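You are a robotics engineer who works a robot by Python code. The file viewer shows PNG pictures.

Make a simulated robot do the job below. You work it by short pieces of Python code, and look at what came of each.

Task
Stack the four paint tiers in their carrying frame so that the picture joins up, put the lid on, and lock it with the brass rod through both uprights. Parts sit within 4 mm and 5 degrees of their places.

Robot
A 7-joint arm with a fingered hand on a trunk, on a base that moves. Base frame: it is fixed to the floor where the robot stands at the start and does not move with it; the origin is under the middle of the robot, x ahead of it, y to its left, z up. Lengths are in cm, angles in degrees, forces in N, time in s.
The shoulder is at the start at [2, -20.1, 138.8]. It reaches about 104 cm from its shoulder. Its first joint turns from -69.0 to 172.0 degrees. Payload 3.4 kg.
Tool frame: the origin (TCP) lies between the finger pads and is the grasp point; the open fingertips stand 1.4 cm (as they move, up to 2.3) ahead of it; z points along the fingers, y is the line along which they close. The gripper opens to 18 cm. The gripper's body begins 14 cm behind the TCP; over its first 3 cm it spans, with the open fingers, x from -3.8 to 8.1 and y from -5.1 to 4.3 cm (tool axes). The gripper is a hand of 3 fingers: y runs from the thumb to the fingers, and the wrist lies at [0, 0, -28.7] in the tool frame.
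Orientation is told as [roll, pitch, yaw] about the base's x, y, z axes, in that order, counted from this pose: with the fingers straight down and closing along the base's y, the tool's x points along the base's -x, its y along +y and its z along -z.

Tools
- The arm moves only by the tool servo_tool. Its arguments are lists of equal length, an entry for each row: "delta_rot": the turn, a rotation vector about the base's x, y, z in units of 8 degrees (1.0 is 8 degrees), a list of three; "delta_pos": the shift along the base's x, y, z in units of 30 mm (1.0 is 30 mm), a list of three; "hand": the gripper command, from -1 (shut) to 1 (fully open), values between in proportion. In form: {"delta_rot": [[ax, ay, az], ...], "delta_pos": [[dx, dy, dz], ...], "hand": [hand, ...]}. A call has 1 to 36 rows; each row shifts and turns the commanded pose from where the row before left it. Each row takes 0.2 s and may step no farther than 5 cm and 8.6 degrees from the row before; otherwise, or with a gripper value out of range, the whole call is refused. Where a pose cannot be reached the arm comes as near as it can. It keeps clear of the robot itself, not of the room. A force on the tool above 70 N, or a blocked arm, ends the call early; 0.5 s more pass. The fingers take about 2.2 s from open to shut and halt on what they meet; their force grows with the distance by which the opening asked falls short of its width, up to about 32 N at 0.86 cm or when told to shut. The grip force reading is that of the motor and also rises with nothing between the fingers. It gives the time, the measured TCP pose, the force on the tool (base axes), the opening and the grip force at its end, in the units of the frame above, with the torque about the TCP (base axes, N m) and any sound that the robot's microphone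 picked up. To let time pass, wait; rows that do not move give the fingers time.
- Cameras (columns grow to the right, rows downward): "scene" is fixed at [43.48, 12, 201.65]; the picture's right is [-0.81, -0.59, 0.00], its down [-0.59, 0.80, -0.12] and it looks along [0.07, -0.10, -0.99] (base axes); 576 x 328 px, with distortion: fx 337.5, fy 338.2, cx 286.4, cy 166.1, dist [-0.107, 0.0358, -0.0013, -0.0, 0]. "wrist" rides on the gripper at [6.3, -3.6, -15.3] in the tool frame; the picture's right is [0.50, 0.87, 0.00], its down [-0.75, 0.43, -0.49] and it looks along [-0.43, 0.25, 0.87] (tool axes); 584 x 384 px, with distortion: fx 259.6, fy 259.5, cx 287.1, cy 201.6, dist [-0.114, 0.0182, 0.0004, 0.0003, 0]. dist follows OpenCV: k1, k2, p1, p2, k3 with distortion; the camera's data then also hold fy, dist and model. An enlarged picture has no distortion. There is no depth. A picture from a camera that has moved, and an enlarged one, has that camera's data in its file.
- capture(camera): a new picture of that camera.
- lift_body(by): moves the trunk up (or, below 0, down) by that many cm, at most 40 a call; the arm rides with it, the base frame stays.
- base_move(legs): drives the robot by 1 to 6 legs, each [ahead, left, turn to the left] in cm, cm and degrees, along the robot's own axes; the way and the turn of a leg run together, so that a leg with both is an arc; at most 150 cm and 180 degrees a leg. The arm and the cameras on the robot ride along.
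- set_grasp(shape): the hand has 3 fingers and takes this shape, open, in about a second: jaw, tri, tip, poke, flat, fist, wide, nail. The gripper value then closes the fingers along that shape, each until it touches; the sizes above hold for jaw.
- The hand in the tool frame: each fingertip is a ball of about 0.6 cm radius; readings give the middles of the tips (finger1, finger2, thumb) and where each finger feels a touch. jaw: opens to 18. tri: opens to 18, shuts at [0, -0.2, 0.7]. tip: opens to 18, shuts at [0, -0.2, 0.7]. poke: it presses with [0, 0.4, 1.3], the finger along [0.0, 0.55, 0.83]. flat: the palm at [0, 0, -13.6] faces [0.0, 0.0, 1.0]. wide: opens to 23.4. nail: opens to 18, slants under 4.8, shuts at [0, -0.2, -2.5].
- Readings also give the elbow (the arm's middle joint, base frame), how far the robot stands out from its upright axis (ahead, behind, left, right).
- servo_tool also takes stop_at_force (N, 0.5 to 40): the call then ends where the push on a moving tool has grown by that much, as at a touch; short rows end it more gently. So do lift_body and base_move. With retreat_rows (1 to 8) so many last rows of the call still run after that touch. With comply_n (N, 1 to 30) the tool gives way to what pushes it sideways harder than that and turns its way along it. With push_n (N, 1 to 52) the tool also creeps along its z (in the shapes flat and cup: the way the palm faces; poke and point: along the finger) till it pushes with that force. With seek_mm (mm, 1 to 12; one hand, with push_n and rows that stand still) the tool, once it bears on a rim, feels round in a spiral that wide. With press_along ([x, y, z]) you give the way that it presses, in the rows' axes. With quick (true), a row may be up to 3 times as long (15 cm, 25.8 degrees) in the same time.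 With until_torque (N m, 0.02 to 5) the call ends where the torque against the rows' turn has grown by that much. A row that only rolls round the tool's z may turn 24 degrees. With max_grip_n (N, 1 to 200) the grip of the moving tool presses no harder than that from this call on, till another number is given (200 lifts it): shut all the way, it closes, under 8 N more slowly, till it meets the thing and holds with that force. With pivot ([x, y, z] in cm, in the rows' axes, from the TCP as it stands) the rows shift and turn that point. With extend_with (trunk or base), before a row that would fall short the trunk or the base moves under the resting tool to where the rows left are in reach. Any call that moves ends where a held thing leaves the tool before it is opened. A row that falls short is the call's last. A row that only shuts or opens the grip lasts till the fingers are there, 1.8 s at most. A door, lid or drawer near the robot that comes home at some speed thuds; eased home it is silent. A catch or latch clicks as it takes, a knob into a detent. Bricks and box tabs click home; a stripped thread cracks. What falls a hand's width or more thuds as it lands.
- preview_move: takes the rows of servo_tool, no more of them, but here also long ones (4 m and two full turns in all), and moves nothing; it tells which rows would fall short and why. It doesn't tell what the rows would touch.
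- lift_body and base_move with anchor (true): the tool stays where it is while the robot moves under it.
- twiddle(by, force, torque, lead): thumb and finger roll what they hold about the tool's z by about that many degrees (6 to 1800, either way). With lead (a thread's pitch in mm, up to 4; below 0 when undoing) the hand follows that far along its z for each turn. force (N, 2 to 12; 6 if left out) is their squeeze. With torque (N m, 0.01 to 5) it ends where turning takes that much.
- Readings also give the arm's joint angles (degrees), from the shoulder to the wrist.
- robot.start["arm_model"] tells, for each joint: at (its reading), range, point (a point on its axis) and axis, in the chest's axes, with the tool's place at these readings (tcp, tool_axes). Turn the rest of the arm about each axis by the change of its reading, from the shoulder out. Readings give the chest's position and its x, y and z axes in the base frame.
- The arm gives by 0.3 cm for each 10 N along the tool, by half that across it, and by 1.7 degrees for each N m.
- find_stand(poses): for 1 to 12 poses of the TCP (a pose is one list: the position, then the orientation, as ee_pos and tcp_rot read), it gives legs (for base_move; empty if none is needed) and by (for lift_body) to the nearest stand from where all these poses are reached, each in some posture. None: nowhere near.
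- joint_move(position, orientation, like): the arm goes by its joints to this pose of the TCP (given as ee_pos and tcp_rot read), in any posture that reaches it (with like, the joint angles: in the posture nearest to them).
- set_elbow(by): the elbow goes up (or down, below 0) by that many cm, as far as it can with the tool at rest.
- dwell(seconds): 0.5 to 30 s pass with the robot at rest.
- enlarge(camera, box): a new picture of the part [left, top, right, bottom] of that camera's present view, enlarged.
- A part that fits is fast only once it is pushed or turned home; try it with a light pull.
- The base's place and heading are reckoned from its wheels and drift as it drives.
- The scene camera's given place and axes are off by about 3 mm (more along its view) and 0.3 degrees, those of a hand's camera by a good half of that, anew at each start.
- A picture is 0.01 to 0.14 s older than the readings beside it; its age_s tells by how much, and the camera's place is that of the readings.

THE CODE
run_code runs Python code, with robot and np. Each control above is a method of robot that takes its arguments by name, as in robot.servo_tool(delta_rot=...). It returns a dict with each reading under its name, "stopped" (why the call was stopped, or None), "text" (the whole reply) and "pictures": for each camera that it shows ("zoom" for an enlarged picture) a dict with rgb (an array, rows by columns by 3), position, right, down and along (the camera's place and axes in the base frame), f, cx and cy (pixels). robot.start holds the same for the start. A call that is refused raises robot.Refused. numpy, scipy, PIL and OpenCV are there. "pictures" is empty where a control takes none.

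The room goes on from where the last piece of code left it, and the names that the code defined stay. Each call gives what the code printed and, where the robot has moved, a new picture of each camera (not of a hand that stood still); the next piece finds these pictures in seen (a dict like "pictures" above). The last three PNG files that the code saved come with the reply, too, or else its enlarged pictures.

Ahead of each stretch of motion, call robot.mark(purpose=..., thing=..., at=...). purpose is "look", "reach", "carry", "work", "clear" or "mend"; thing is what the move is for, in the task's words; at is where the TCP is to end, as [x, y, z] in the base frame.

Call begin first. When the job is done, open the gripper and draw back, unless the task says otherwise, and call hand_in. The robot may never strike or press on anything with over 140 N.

Request:
begin()

```text
The code runs in /workdir/runs/start0.
time_s: 0.0
ee_pos: [33.19, -37.69, 116.08]
tcp_rot: [0.0, 0.0, 0.0]
contact_force: [0.3, -0.9, -0.7]
ft_torque: [-0.02, 0.03, 0.02]
width: 17.98
grip_force: 0.0
shape: jaw
fingertips: [[8.4, 4.74, 0.75], [-8.29, 4.82, 0.65], [-0.05, -9.65, 0.65]]
joint angles: [31.7, 89.9, -21.1, 121.9, -84.8, 99.1, 122.4]
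elbow: [4.99, -58.85, 139.16]
trunk travel left (down, up): [-49.4, 4.9]
robot x, y, heading: [-0.04, -0.01, -0.1]
stands out: [42.4, 28.9, 26.9, 66.5]
chest position: [0.24, -0.83, 138.74]
chest axes: [[1.0, 0.0, -0.0028], [0.0, 1.0, 0.0059], [0.0028, -0.0059, 1.0]]
at 0 s; pictures: scene, wrist
```

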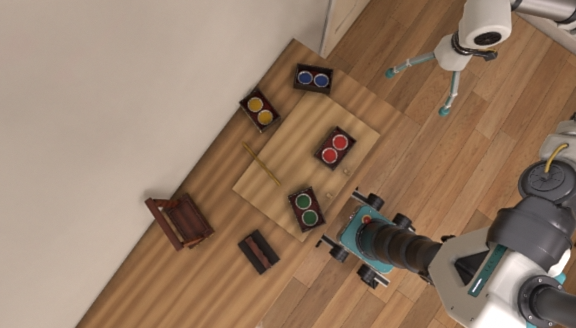

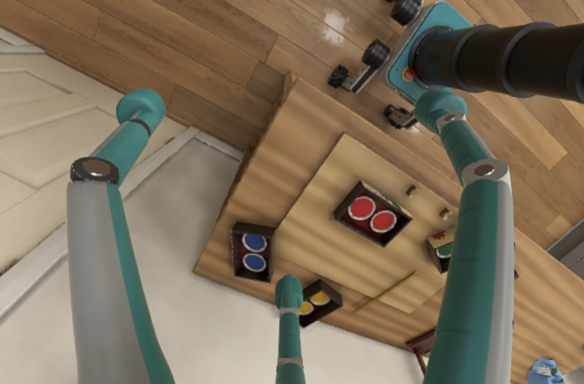

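```python
import pickle, json
from PIL import Image
print(robot.start.keys())
for k,v in robot.start.items():
    if k not in('pictures','text'): print(k,v)
for c,p in robot.start['pictures'].items():
    print(c,{k:(v if k!='rgb' else v.shape) for k,v in p.items()})
r=robot.enlarge(camera='scene',box=[130,20,410,300])
z=r['pictures']['zoom']; print({k:(v if k!='rgb' else v.shape) for k,v in z.items()})
print(r['text'])
```

```text
dict_keys(['stopped', 'text', 'time_s', 'ee_pos', 'tcp_rot', 'contact_force', 'ft_torque', 'width', 'grip_force', 'shape', 'fingertips', 'joint angles', 'elbow', 'trunk travel left (down, up)', 'robot x, y, heading', 'stands out', 'chest position', 'chest axes', 'pictures', 'arm_model'])
stopped None
time_s 0.0
ee_pos [33.19, -37.69, 116.08]
tcp_rot [0.0, 0.0, 0.0]
contact_force [0.3, -0.9, -0.7]
ft_torque [-0.02, 0.03, 0.02]
width 17.98
grip_force 0.0
shape jaw
fingertips [[8.4, 4.74, 0.75], [-8.29, 4.82, 0.65], [-0.05, -9.65, 0.65]]
joint angles [31.7, 89.9, -21.1, 121.9, -84.8, 99.1, 122.4]
elbow [4.99, -58.85, 139.16]
trunk travel left (down, up) [-49.4, 4.9]
robot x, y, heading [-0.04, -0.01, -0.1]
stands out [42.4, 28.9, 26.9, 66.5]
chest position [0.24, -0.83, 138.74]
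chest axes [[1.0, 0.0, -0.0028], [0.0, 1.0, 0.0059], [0.0028, -0.0059, 1.0]]
arm_model {'at': [31.73, 89.86, -21.14, 121.94, -84.82, 99.06, 122.42], 'range': [[-66.0, 170.0], [-23.0, 147.0], [-147.0, 147.0], [2.0, 144.0], [-164.0, 164.0], [-115.0, 115.0], [-172.0, 172.0]], 'point': [[1.81, -11.79, 0.13], [1.81, -19.28, 0.17], [1.83, -30.82, 0.22], [5.02, -57.75, 0.92], [16.16, -54.44, 3.0], [32.73, -36.02, 6.67], [32.76, -36.08, 1.17]], 'axis': [[0.0, -1.0, 0.0059], [-0.8498, -0.0031, -0.5271], [0.0012, -1.0, 0.0039], [-0.1852, 0.0036, 0.9827], [0.8332, 0.5307, 0.1551], [-0.5355, 0.8444, -0.0122], [0.0046, -0.0115, -0.9999]], 'slides': [False, False, False, False, False, False, False], 'tcp': [32.86, -36.35, -22.05], 'tool_axes': [[-1.0, 0.0007, -0.0046], [0.0007, 0.9999, -0.0115], [0.0046, -0.0115, -0.9999]]}
scene {'position': array([ 43.48,  12.  , 201.65]), 'right': array([-0.8056, -0.5925,  0.    ]), 'down': array([-0.5882,  0.7997, -0.1204]), 'along': array([ 0.0713, -0.097 , -0.9927]), 'f': 337.5, 'cx': 286.4, 'cy': 166.1, 'fy': 338.2, 'dist': array([-0.107 ,  0.0358, -0.0013, -0.    ,  0.    ]), 'model': 'radial', 'age_s': 0.043, 'rgb': (328, 576, 3)}
wrist {'position': array([ 26.96, -41.27, 131.42]), 'right': array([-4.992e-01,  8.665e-01,  6.000e-04]), 'down': array([0.7536, 0.4339, 0.4937]), 'along': array([ 0.4275,  0.2468, -0.8697]), 'f': 259.6, 'cx': 287.1, 'cy': 201.6, 'fy': 259.5, 'dist': array([-0.114 ,  0.0182,  0.0004,  0.0003,  0.    ]), 'model': 'radial', 'age_s': 0.04, 'rgb': (384, 584, 3)}
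{'position': array([ 43.48,  12.  , 201.65]), 'right': array([-0.8056, -0.5925,  0.    ]), 'down': array([-0.5882,  0.7997, -0.1204]), 'along': array([ 0.0713, -0.097 , -0.9927]), 'f': 379.2, 'cx': 307.7, 'cy': 170.0, 'age_s': 0.043, 'rgb': (326, 576, 3)}
1.12 times; it has an f, cx and cy of its own
at 0 s; pictures: 002_zoom.png
```

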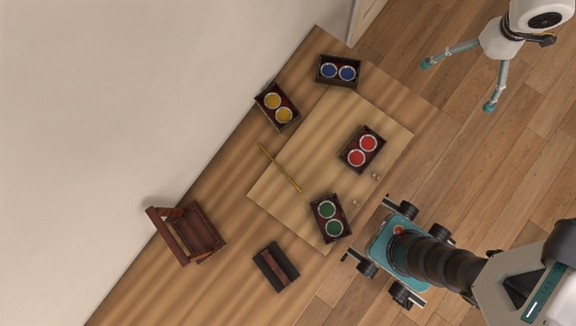

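```python
import cv2
Z={}
def zoom(cam,cx,cy,h,name=None):
    w=h*(576/328 if cam=='scene' else 584/384)
    r=robot.enlarge(camera=cam,box=[cx-w/2,cy-h/2,cx+w/2,cy+h/2])
    z=r['pictures']['zoom']
    if name: Z[name]=z
    return z
def up(a,s): return cv2.resize(a,None,fx=s,fy=s,interpolation=cv2.INTER_CUBIC)
def sheet(ims,fn,cols=2,s=1.5):
    ims=[up(i,s) for i in ims]
    H=max(i.shape[0] for i in ims);W=max(i.shape[1] for i in ims)
    rows=(len(ims)+cols-1)//cols
    o=np.zeros((H*rows,W*cols,3),np.uint8)
    for k,i in enumerate(ims):
        o[(k//cols)*H:(k//cols)*H+i.shape[0],(k%cols)*W:(k%cols)*W+i.shape[1]]=i
    Image.fromarray(o).save(fn)
for n,(x,y,h) in dict(blue=(313,78,55),yellow=(259,109,55),red=(335,147,55),green=(307,209,55),lid=(258,252,55),frame=(180,220,70),rod=(262,164,60)).items():
    z=zoom('scene',x,y,h,'s_'+n); print(n,z['f'],z['cx'],z['cy'],z['rgb'].shape)
sheet([Z['s_'+n]['rgb'] for n in ['blue','yellow','red','green']],'a.png')
sheet([Z['s_'+n]['rgb'] for n in ['lid','frame','rod']],'b.png')
for n,(x,y,h) in dict(blue=(253,251,80),yellow=(315,302,80),red=(372,213,80),green=(445,250,80)).items():
    z=zoom('wrist',x,y,h,'w_'+n); print(n,z['f'],z['cx'],z['cy'],z['rgb'].shape)
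sheet([Z['w_'+n]['rgb'] for n in ['blue','yellow','red','green']],'c.png')
```

```text
blue 1946.4 131.7 676.0 (326, 576, 3)
yellow 1973.9 450.3 498.9 (326, 576, 3)
red 1986.4 -0.8 276.3 (326, 576, 3)
green 1983.2 165.3 -90.7 (326, 576, 3)
lid 1940.4 454.6 -336.6 (326, 576, 3)
frame 1509.4 776.7 -84.7 (326, 576, 3)
rod 1827.6 421.2 174.5 (326, 576, 3)
blue 1208.4 456.4 -43.7 (385, 584, 3)
yellow 1156.5 160.7 -271.3 (385, 584, 3)
red 1186.8 -110.3 138.0 (385, 584, 3)
green 1059.5 -402.9 -24.3 (385, 584, 3)
at 0 s; pictures: a.png, b.png, c.png
```

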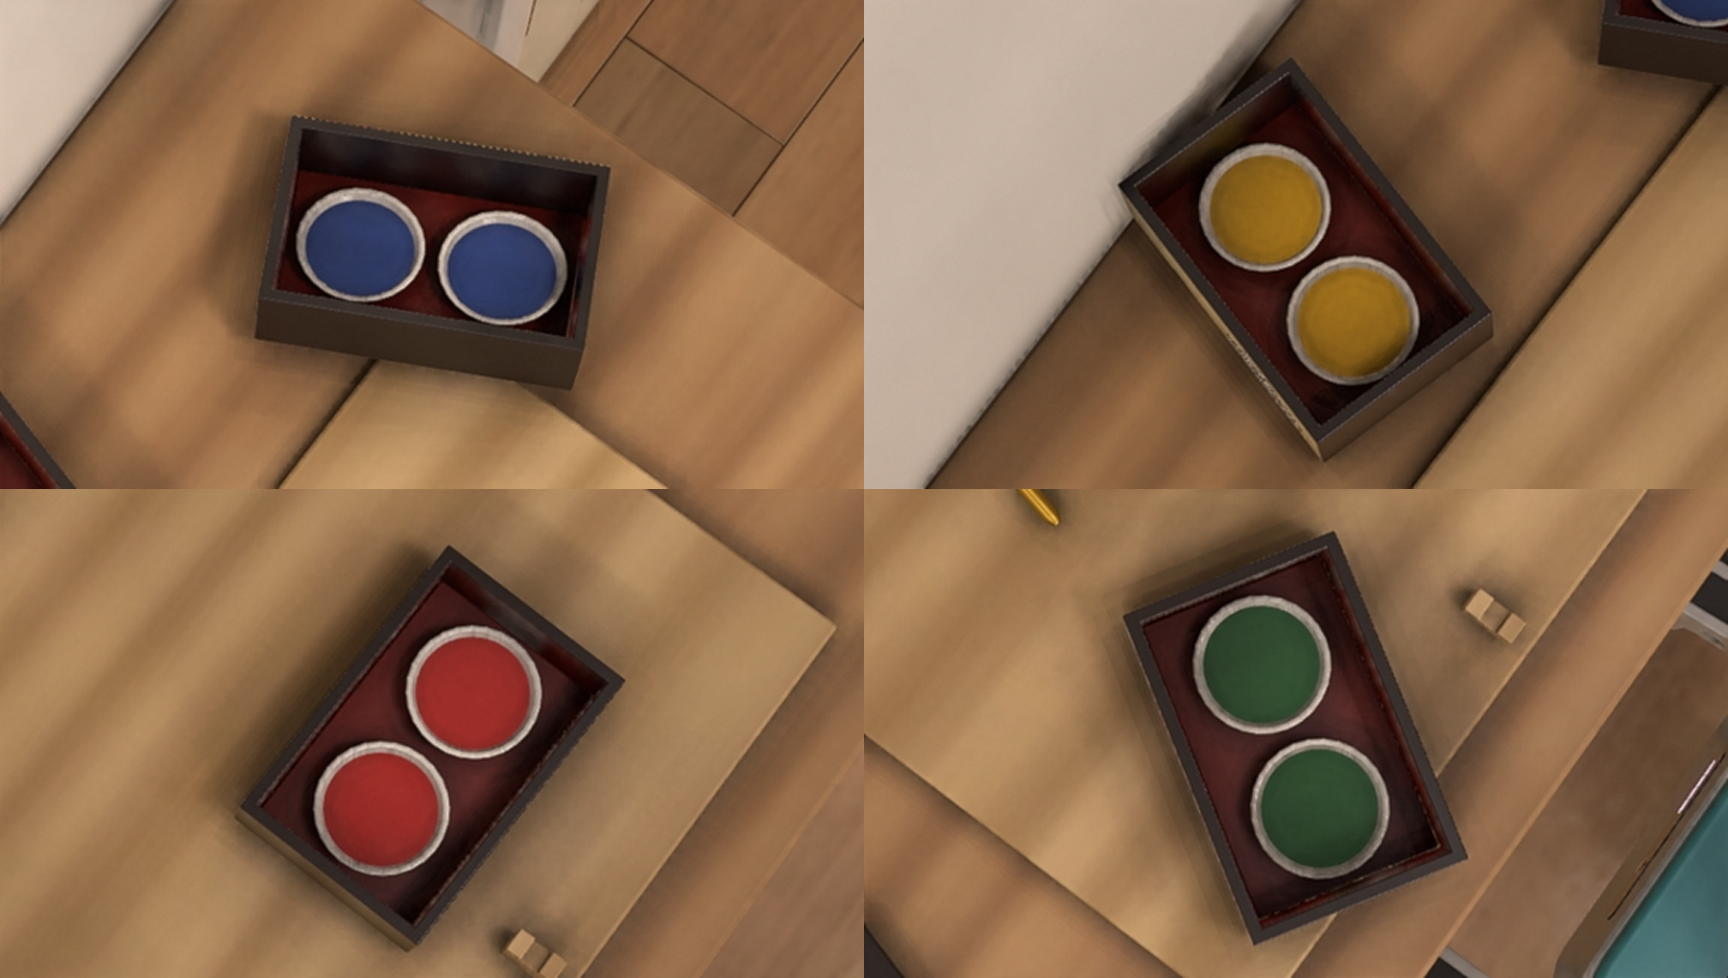

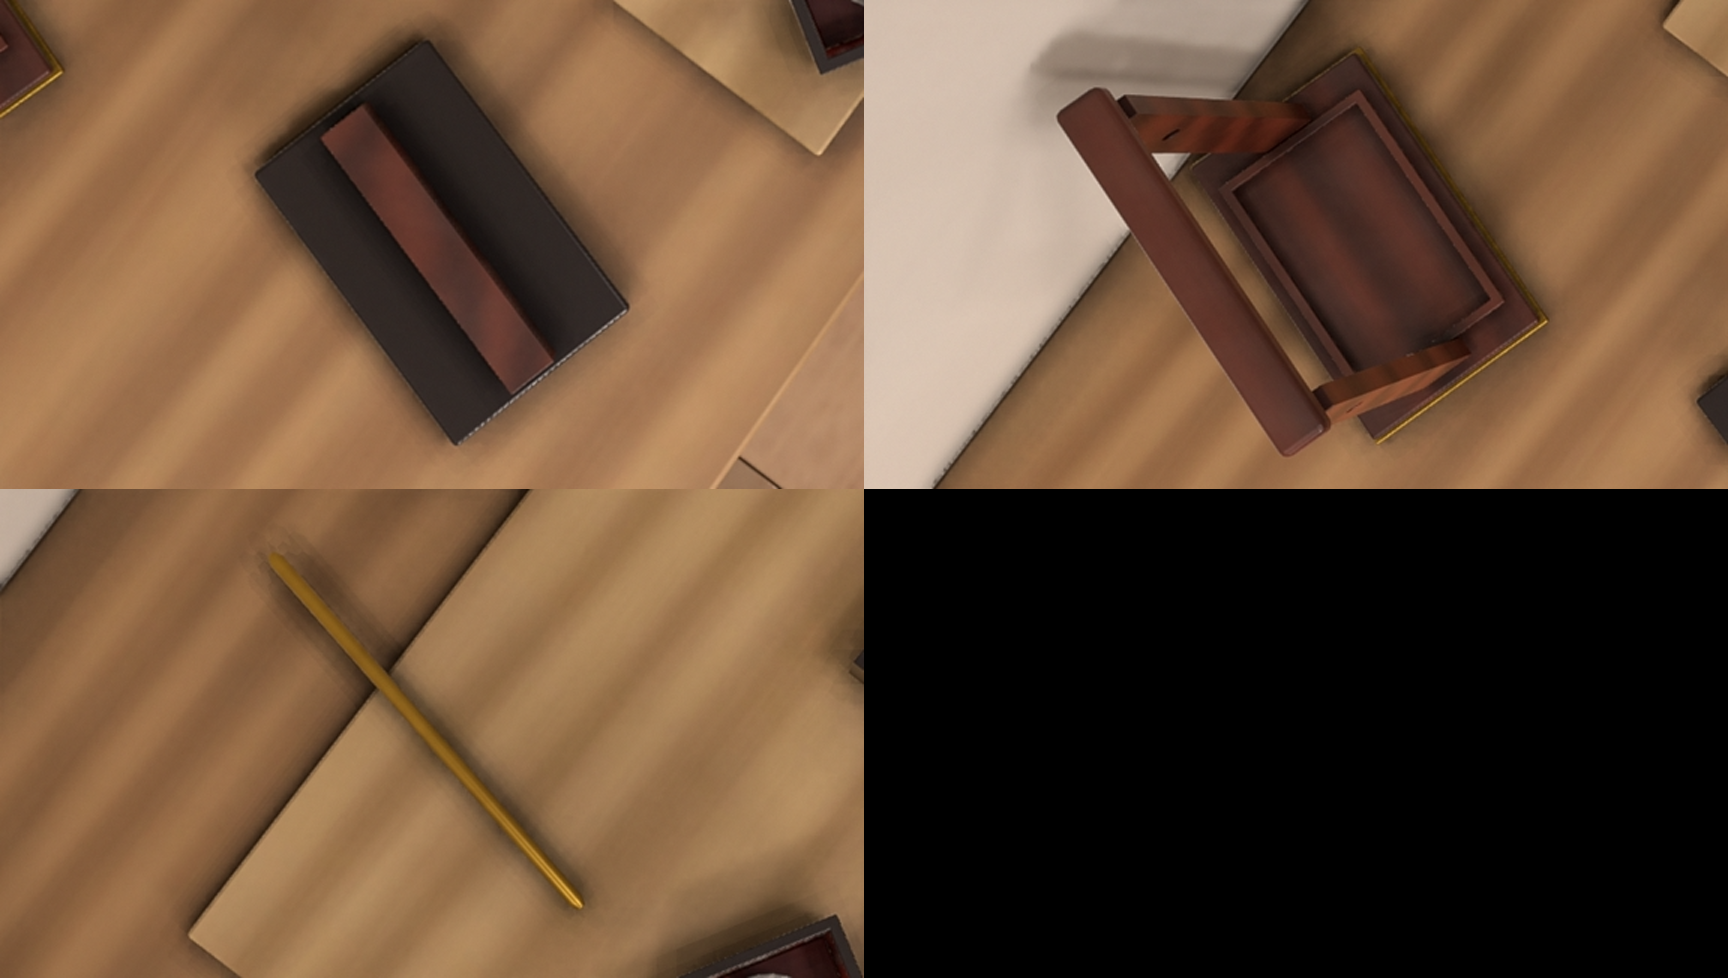

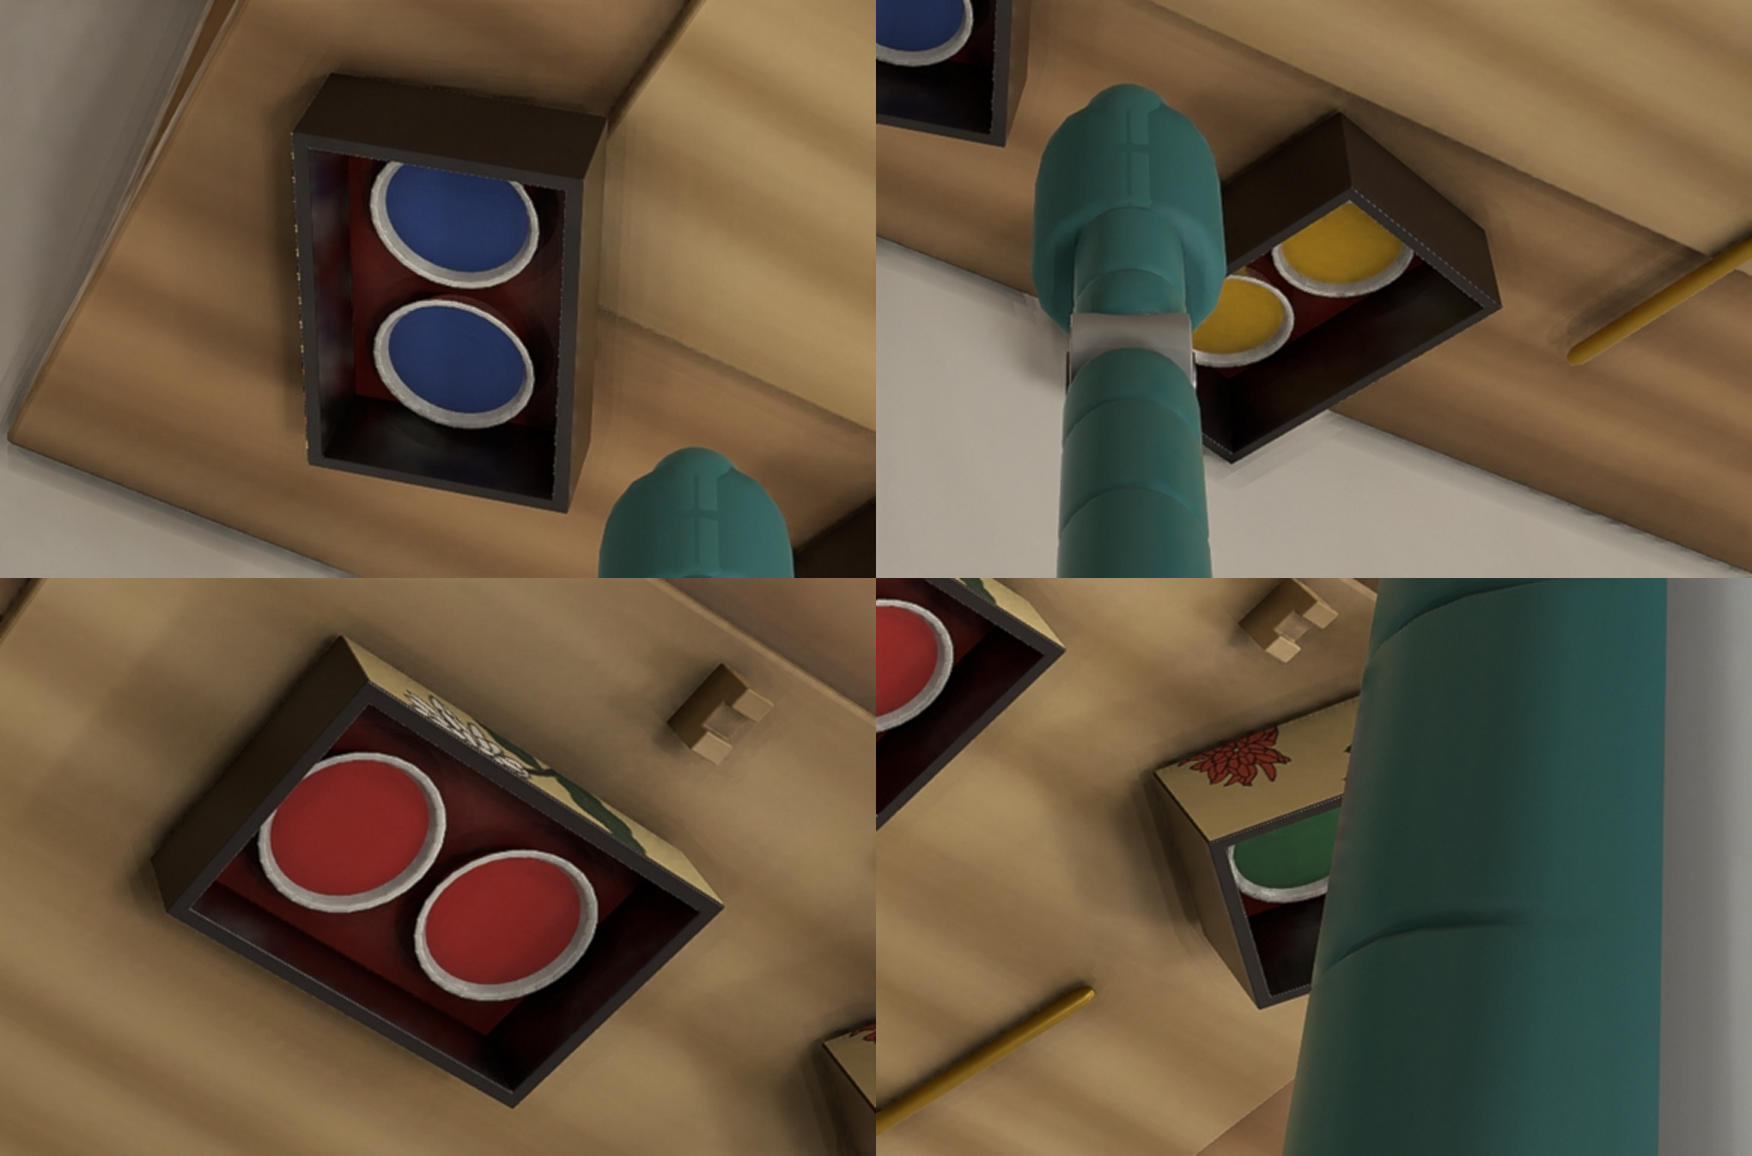

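```python
np.set_printoptions(precision=2,suppress=True,linewidth=160)
def ray(p,u,v):
    if 'dist' in p and p.get('dist') is not None:
        K=np.array([[p['f'],0,p['cx']],[0,p.get('fy',p['f']),p['cy']],[0,0,1]])
        x,y=cv2.undistortPointsIter(np.array([[[u,v]]],float),K,np.array(p['dist']),None,None,(3,50,1e-9))[0,0]
    else:
        x=(u-p['cx'])/p['f'];y=(v-p['cy'])/p['f']
    d=x*np.array(p['right'])+y*np.array(p['down'])+np.array(p['along'])
    return np.array(p['position'],float),d/np.linalg.norm(d)
def proj(p,X):
    X=np.atleast_2d(np.array(X,float))-p['position']
    c=np.stack([X@p['right'],X@p['down'],X@p['along']],1)
    x=c[:,0]/c[:,2];y=c[:,1]/c[:,2]
    if 'dist' in p and p.get('dist') is not None:
        k1,k2,p1,p2,k3=p['dist'];r2=x*x+y*y;g=1+k1*r2+k2*r2**2+k3*r2**3
        x,y=x*g+2*p1*x*y+p2*(r2+2*x*x),y*g+p1*(r2+2*y*y)+2*p2*x*y
    return np.stack([p['cx']+p['f']*x,p['cy']+p.get('fy',p['f'])*y],1)
def tri(rays):
    A=np.zeros((3,3));b=np.zeros(3)
    for o,d in rays:
        M=np.eye(3)-np.outer(d,d);A+=M;b+=M@o
    X=np.linalg.solve(A,b)
    return X,max(np.linalg.norm(np.cross(X-o,d)) for o,d in rays)
def onz(r,z):
    o,d=r;return o+d*(z-o[2])/d[2]
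def sp(name,x,y,s=1.5):
    p=Z[name];H,W=p['rgb'].shape[:2];H=int(round(H*s));W=int(round(W*s))
    return ray(p,((x%W)+.5)/s-.5,((y%H)+.5)/s-.5)
pairs={'red':[((448,546),(167,912)),((625,681),(368,682)),((415,936),(724,907)),((243,806),(513,1107))],
'blue':[((293,116),(310,463)),((611,168),(294,131)),((583,348),(583,178)),((259,295),(568,513))],
'yellow':[((1492,314),(1353,187)),((1320,438),(1501,307)),((1118,185),(1233,463))],
'green':[((1335,532),(1210,842)),((1123,616),(1260,1008))]}
for n,l in pairs.items():
    P=[]
    for a,b in l:
        X,e=tri([sp('s_'+n,*a),sp('w_'+n,*b)]);print(n,X,round(e,2));P.append(X)
    print([np.linalg.norm(P[i]-P[i-1]).round(2) for i in range(len(P))])
print('blue bottom',tri([sp('s_blue',573,389),sp('w_blue',606,118)]))
print('yellow bottom',tri([sp('s_yellow',1492,336),sp('w_yellow',1341,112)]),tri([sp('s_yellow',1324,461),sp('w_yellow',1485,231)]))
print('rod tips',tri([sp('s_rod',272,553),sp('w_yellow',1568,361)]),tri([sp('s_rod',582,908),sp('w_green',1094,991)]))
```

```text
red [ 45.8  -19.95  90.92] 0.01
red [ 37.45 -19.63  91.06] 0.04
red [38.13 -7.01 91.04] 0.07
red [46.29 -7.25 90.94] 0.05
[np.float64(12.71), np.float64(8.36), np.float64(12.64), np.float64(8.17)]
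blue [ 69.82 -30.25  90.03] 0.08
blue [ 58.27 -35.94  90.12] 0.13
blue [ 54.68 -28.66  91.63] 0.15
blue [ 66.17 -22.92  91.64] 0.1
[np.float64(8.34), np.float64(12.87), np.float64(8.26), np.float64(12.85)]
yellow [ 62.94 -11.35  90.57] 0.03
yellow [65.32 -3.51 90.64] 0.01
yellow [77.67 -6.92 90.51] 0.05
[np.float64(15.38), np.float64(8.19), np.float64(12.81)]
green [40.91  1.71 91.76] 0.12
green [45.39  8.84 91.68] 0.12
[np.float64(8.42), np.float64(8.42)]
blue bottom (array([ 54.36, -28.15,  88.77]), np.float64(0.0771795919401815))
yellow bottom (array([ 63.  , -11.34,  87.18]), np.float64(0.02102556920793549)) (array([65.35, -3.37, 87.24]), np.float64(0.05386247348425742))
rod tips (array([68.94,  3.05, 88.  ]), np.float64(0.1174652958450801)) (array([49.55,  7.36, 88.05]), np.float64(0.13274586579787162))
at 0 s; pictures: none, as the robot has not moved
```

```python
for n,(x,y,h) in dict(fr1=(168,208,54),fr2=(190,235,54),tc=(294,45,54),bc=(365,140,54)).items(): zoom('scene',x,y,h,'s_'+n)
sheet([Z['s_'+n]['rgb'] for n in ['fr1','fr2','tc','bc']],'a.png')
for n,(x,y,h) in dict(tc=(215,260,64),bc=(345,140,64),fr=(430,345,70),bc2=(410,300,64)).items(): zoom('wrist',x,y,h,'w_'+n)
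sheet([Z['w_'+n]['rgb'] for n in ['tc','bc','fr','bc2']],'b.png')
Image.fromarray(up(robot.start['pictures']['wrist']['rgb'],3)).save('c.png')
```

```text
at 0 s; pictures: a.png, b.png, c.png
```

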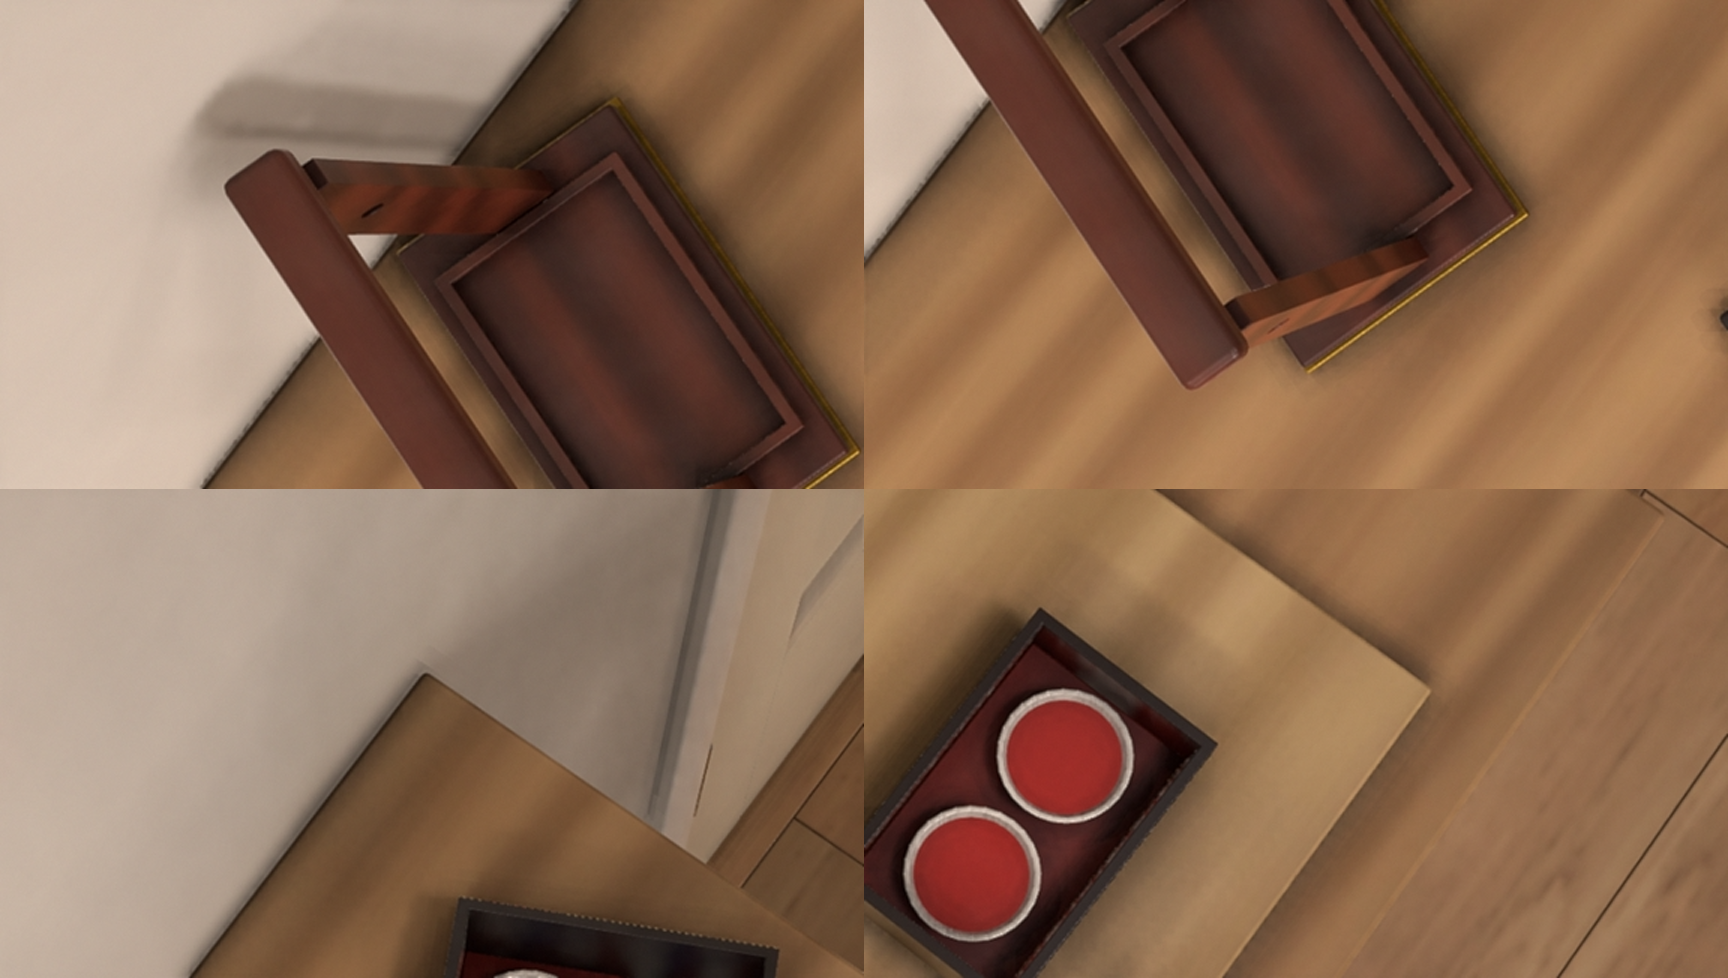

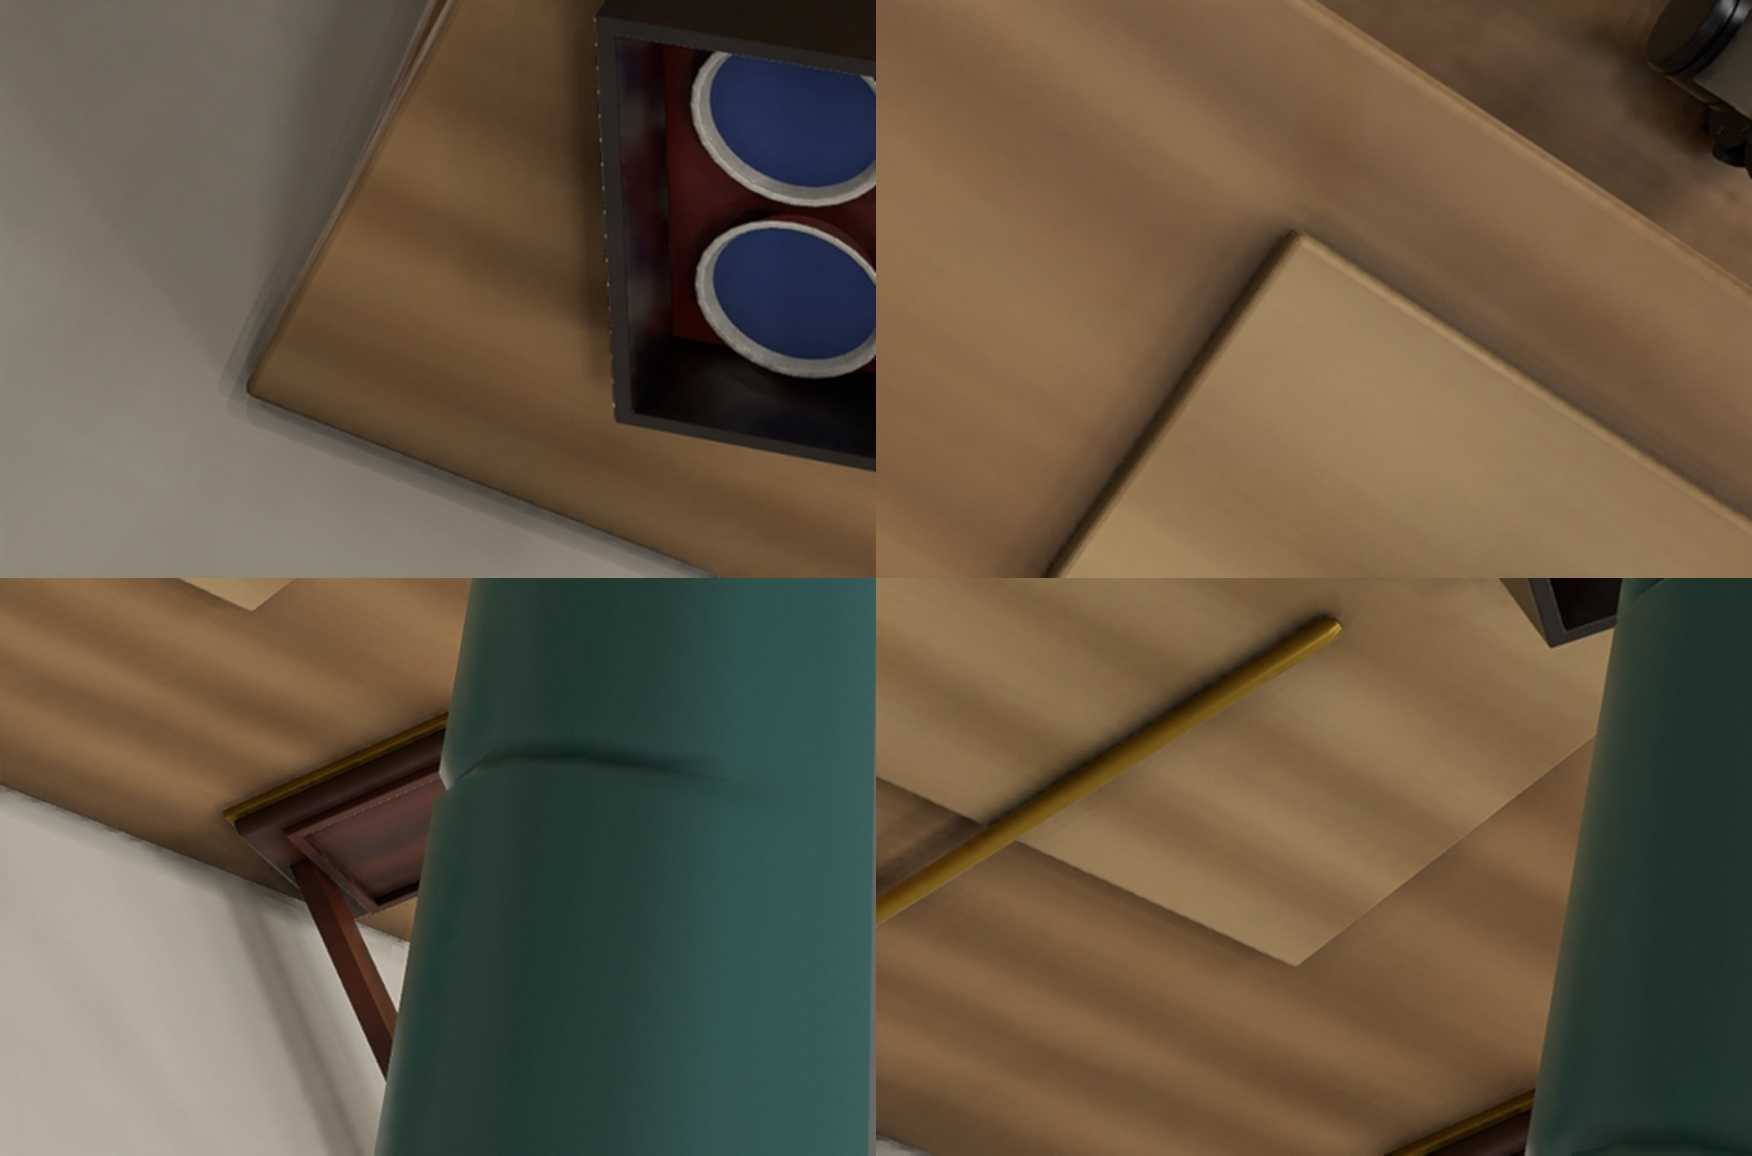

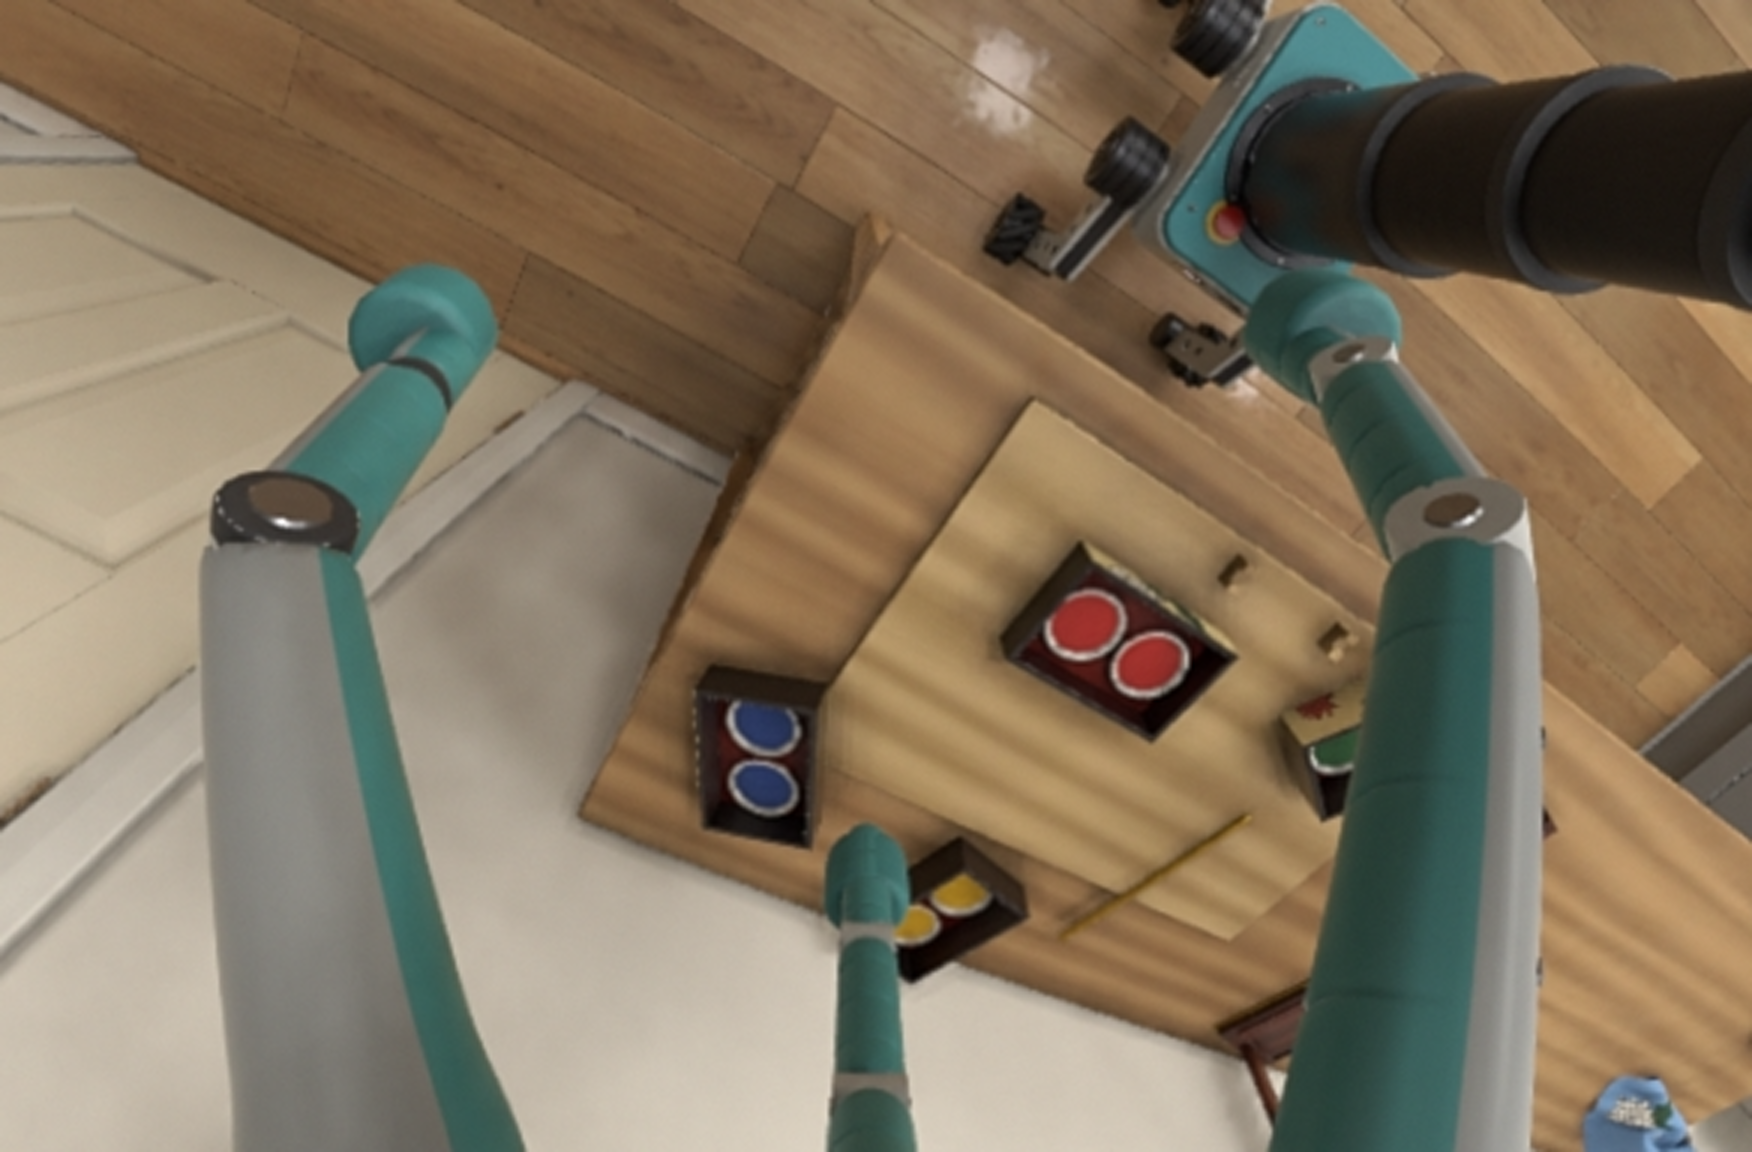

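```python
print('table corner',tri([sp('s_tc',425,673),sp('w_tc',247,394)]))
print('board corner',tri([sp('s_bc',1431,691),sp('w_bc',1297,232)]))
print('board corner2',tri([sp('s_rod',188,936),sp('w_bc2',1297,966)]))
print('frame trim corner',tri([sp('s_fr1',617,97),sp('w_fr',222,811)]))
print('frame plate corner',tri([sp('s_fr1',612,104),sp('w_fr',238,823)]))
print('frame rim corner',tri([sp('s_fr1',615,152),sp('w_fr',284,832)]))
print('frame rim corner2',tri([sp('s_fr1',433,282),sp('w_fr',373,912)]))
for nm,pts,z in [('trim',[(1359,47),(1548,322),(1379,443),(1186,168)],87.2),('rim',[(1360,91),(1504,301),(1219,189)],88.8)]:
    P=[onz(sp('s_frame',*p),z) for p in pts];print(nm,np.array(P),[np.linalg.norm(P[i]-P[i-1]).round(2) for i in range(len(P))])
for z in [105,108,110,112,114]:
    P=np.array([onz(sp('s_frame',*p),z) for p in [(1057,117),(1103,87),(1329,425),(1287,457)]]);print(z,P.mean(0),[np.linalg.norm(P[i]-P[i-1]).round(2) for i in range(len(P))])
P=np.array([onz(sp('s_lid',*p),87.8) for p in [(427,39),(629,309),(456,445),(255,174)]]);print('lid',P,P.mean(0),[np.linalg.norm(P[i]-P[i-1]).round(2) for i in range(len(P))])
for z in [88.5,89,89.5,90,90.5]:
    P=np.array([onz(sp('s_lid',*p),z) for p in [(364,103),(553,361),(512,394),(322,135)]]);print(z,P.mean(0),[np.linalg.norm(P[i]-P[i-1]).round(2) for i in range(len(P))])
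S=robot.start['pictures']['scene']
for uv in [(294,39),(78,327),(404,115),(253,327)]: print(uv,onz(ray(S,*uv),86.7))
```

```text
table corner (array([ 77.59, -38.6 ,  86.54]), np.float64(0.06974909175102262))
board corner (array([ 31.85, -27.19,  87.72]), np.float64(0.046966900043634095))
board corner2 (array([62.1 , 17.96, 87.57]), np.float64(0.16266867374488775))
frame trim corner (array([73.96, 27.91, 86.77]), np.float64(0.20542026413273182))
frame plate corner (array([73.71, 28.19, 87.41]), np.float64(0.1225736938284575))
frame rim corner (array([72.38, 29.43, 88.08]), np.float64(0.22058317092877144))
frame rim corner2 (array([74.9 , 37.44, 88.22]), np.float64(0.23736638562305223))
trim [[73.71 27.97 87.2 ]
 [57.66 33.11 87.2 ]
 [60.78 42.7  87.2 ]
 [76.94 37.86 87.2 ]] [np.float64(10.4), np.float64(16.85), np.float64(10.09), np.float64(16.87)]
rim [[71.89 29.43 88.8 ]
 [59.82 33.29 88.8 ]
 [74.51 37.33 88.8 ]] [np.float64(8.33), np.float64(12.67), np.float64(15.23)]
105 [ 68.82  36.98 105.  ] [np.float64(17.47), np.float64(2.28), np.float64(17.33), np.float64(2.15)]
108 [ 68.03  36.2  108.  ] [np.float64(16.93), np.float64(2.21), np.float64(16.79), np.float64(2.08)]
110 [ 67.51  35.69 110.  ] [np.float64(16.57), np.float64(2.16), np.float64(16.43), np.float64(2.03)]
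112 [ 66.98  35.17 112.  ] [np.float64(16.21), np.float64(2.11), np.float64(16.08), np.float64(1.99)]
114 [ 66.46  34.65 114.  ] [np.float64(15.84), np.float64(2.06), np.float64(15.72), np.float64(1.95)]
lid [[47.07 23.7  87.8 ]
 [34.78 27.24 87.8 ]
 [37.08 35.16 87.8 ]
 [49.32 31.68 87.8 ]] [42.06 29.44 87.8 ] [np.float64(8.29), np.float64(12.79), np.float64(8.25), np.float64(12.73)]
88.5 [42.05 29.63 88.5 ] [np.float64(1.99), np.float64(12.03), np.float64(1.96), np.float64(12.06)]
89 [42.06 29.55 89.  ] [np.float64(1.98), np.float64(11.97), np.float64(1.95), np.float64(12.01)]
89.5 [42.06 29.47 89.5 ] [np.float64(1.97), np.float64(11.92), np.float64(1.94), np.float64(11.96)]
90 [42.07 29.4  90.  ] [np.float64(1.96), np.float64(11.87), np.float64(1.93), np.float64(11.9)]
90.5 [42.08 29.32 90.5 ] [np.float64(1.95), np.float64(11.81), np.float64(1.93), np.float64(11.85)]
(294, 39) [ 77.1 -38.4  86.7]
(78, 327) [76.4  87.92 86.7 ]
(404, 115) [ 28.91 -38.62  86.7 ]
(253, 327) [28.8  50.69 86.7 ]
at 0 s; pictures: none, as the robot has not moved
```

```python
def rect(p,O,U,V,w,h,res=60,pad=0.4):
    O=np.array(O,float);U=np.array(U,float);U/=np.linalg.norm(U);V=np.array(V,float);V/=np.linalg.norm(V)
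    a=np.arange(-pad,w+pad,1/res);b=np.arange(-pad,h+pad,1/res)
    A,B=np.meshgrid(a,b);X=O+A[...,None]*U+B[...,None]*V
    uv=proj(p,X.reshape(-1,3)).reshape(A.shape+(2,)).astype(np.float32)
    return cv2.remap(p['rgb'],uv[...,0],uv[...,1],cv2.INTER_CUBIC)
def zoom_at(cam,X,h,name,base=None):
    p=base or robot.capture(camera=cam)['pictures'][cam]
    u,v=proj(p,X)[0]
    return zoom(cam,u,v,h,name)
zoom_at('wrist',[37.8,-13.3,89.5],64,'w_redp')
zoom_at('wrist',[38,3.5,90],64,'w_greenp')
zoom_at('scene',[71.5,-5.2,89],54,'s_yelp')
a=rect(Z['w_redp'],[38.13,-7.01,91.04],[-.68,-12.62,0],[0,0,-1],12.7,3.4)
b=rect(Z['w_greenp'],[30.15,8.47,91.76],[.847,-.532,0],[0,0,-1],12.7,3.4)
c=rect(Z['s_yelp'],[77.67,-6.92,90.55],[-12.35,3.41,0],[0,0,-1],12.7,3.4)
sheet([a,b,c],'a.png',cols=1,s=1.3)
sheet([Z[k]['rgb'] for k in ['w_redp','w_greenp','s_yelp']],'b.png')
# hand close-ups
for n,(x,y,h) in dict(h1=(470,50,110),h2=(410,66,54),h3=(448,98,54)).items(): zoom('scene',x,y,h,'s_'+n)
zoom('wrist',140,120,110,'w_h4')
sheet([Z[k]['rgb'] for k in ['s_h1','s_h2','s_h3','w_h4']],'c.png')
```

```text
Traceback (most recent call last):
  File "code6", line 21, in <module>
    for n,(x,y,h) in dict(h1=(470,50,110),h2=(410,66,54),h3=(448,98,54)).items(): zoom('scene',x,y,h,'s_'+n)
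                                                                                  ~~~~^^^^^^^^^^^^^^^^^^^^^^
  File "code2", line 6, in zoom
    r=robot.enlarge(camera=cam,box=[cx-w/2,cy-h/2,cx+w/2,cy+h/2])
Refused: -5.0 is not a number from 0 to 328
at 0 s; pictures: a.png, b.png
```

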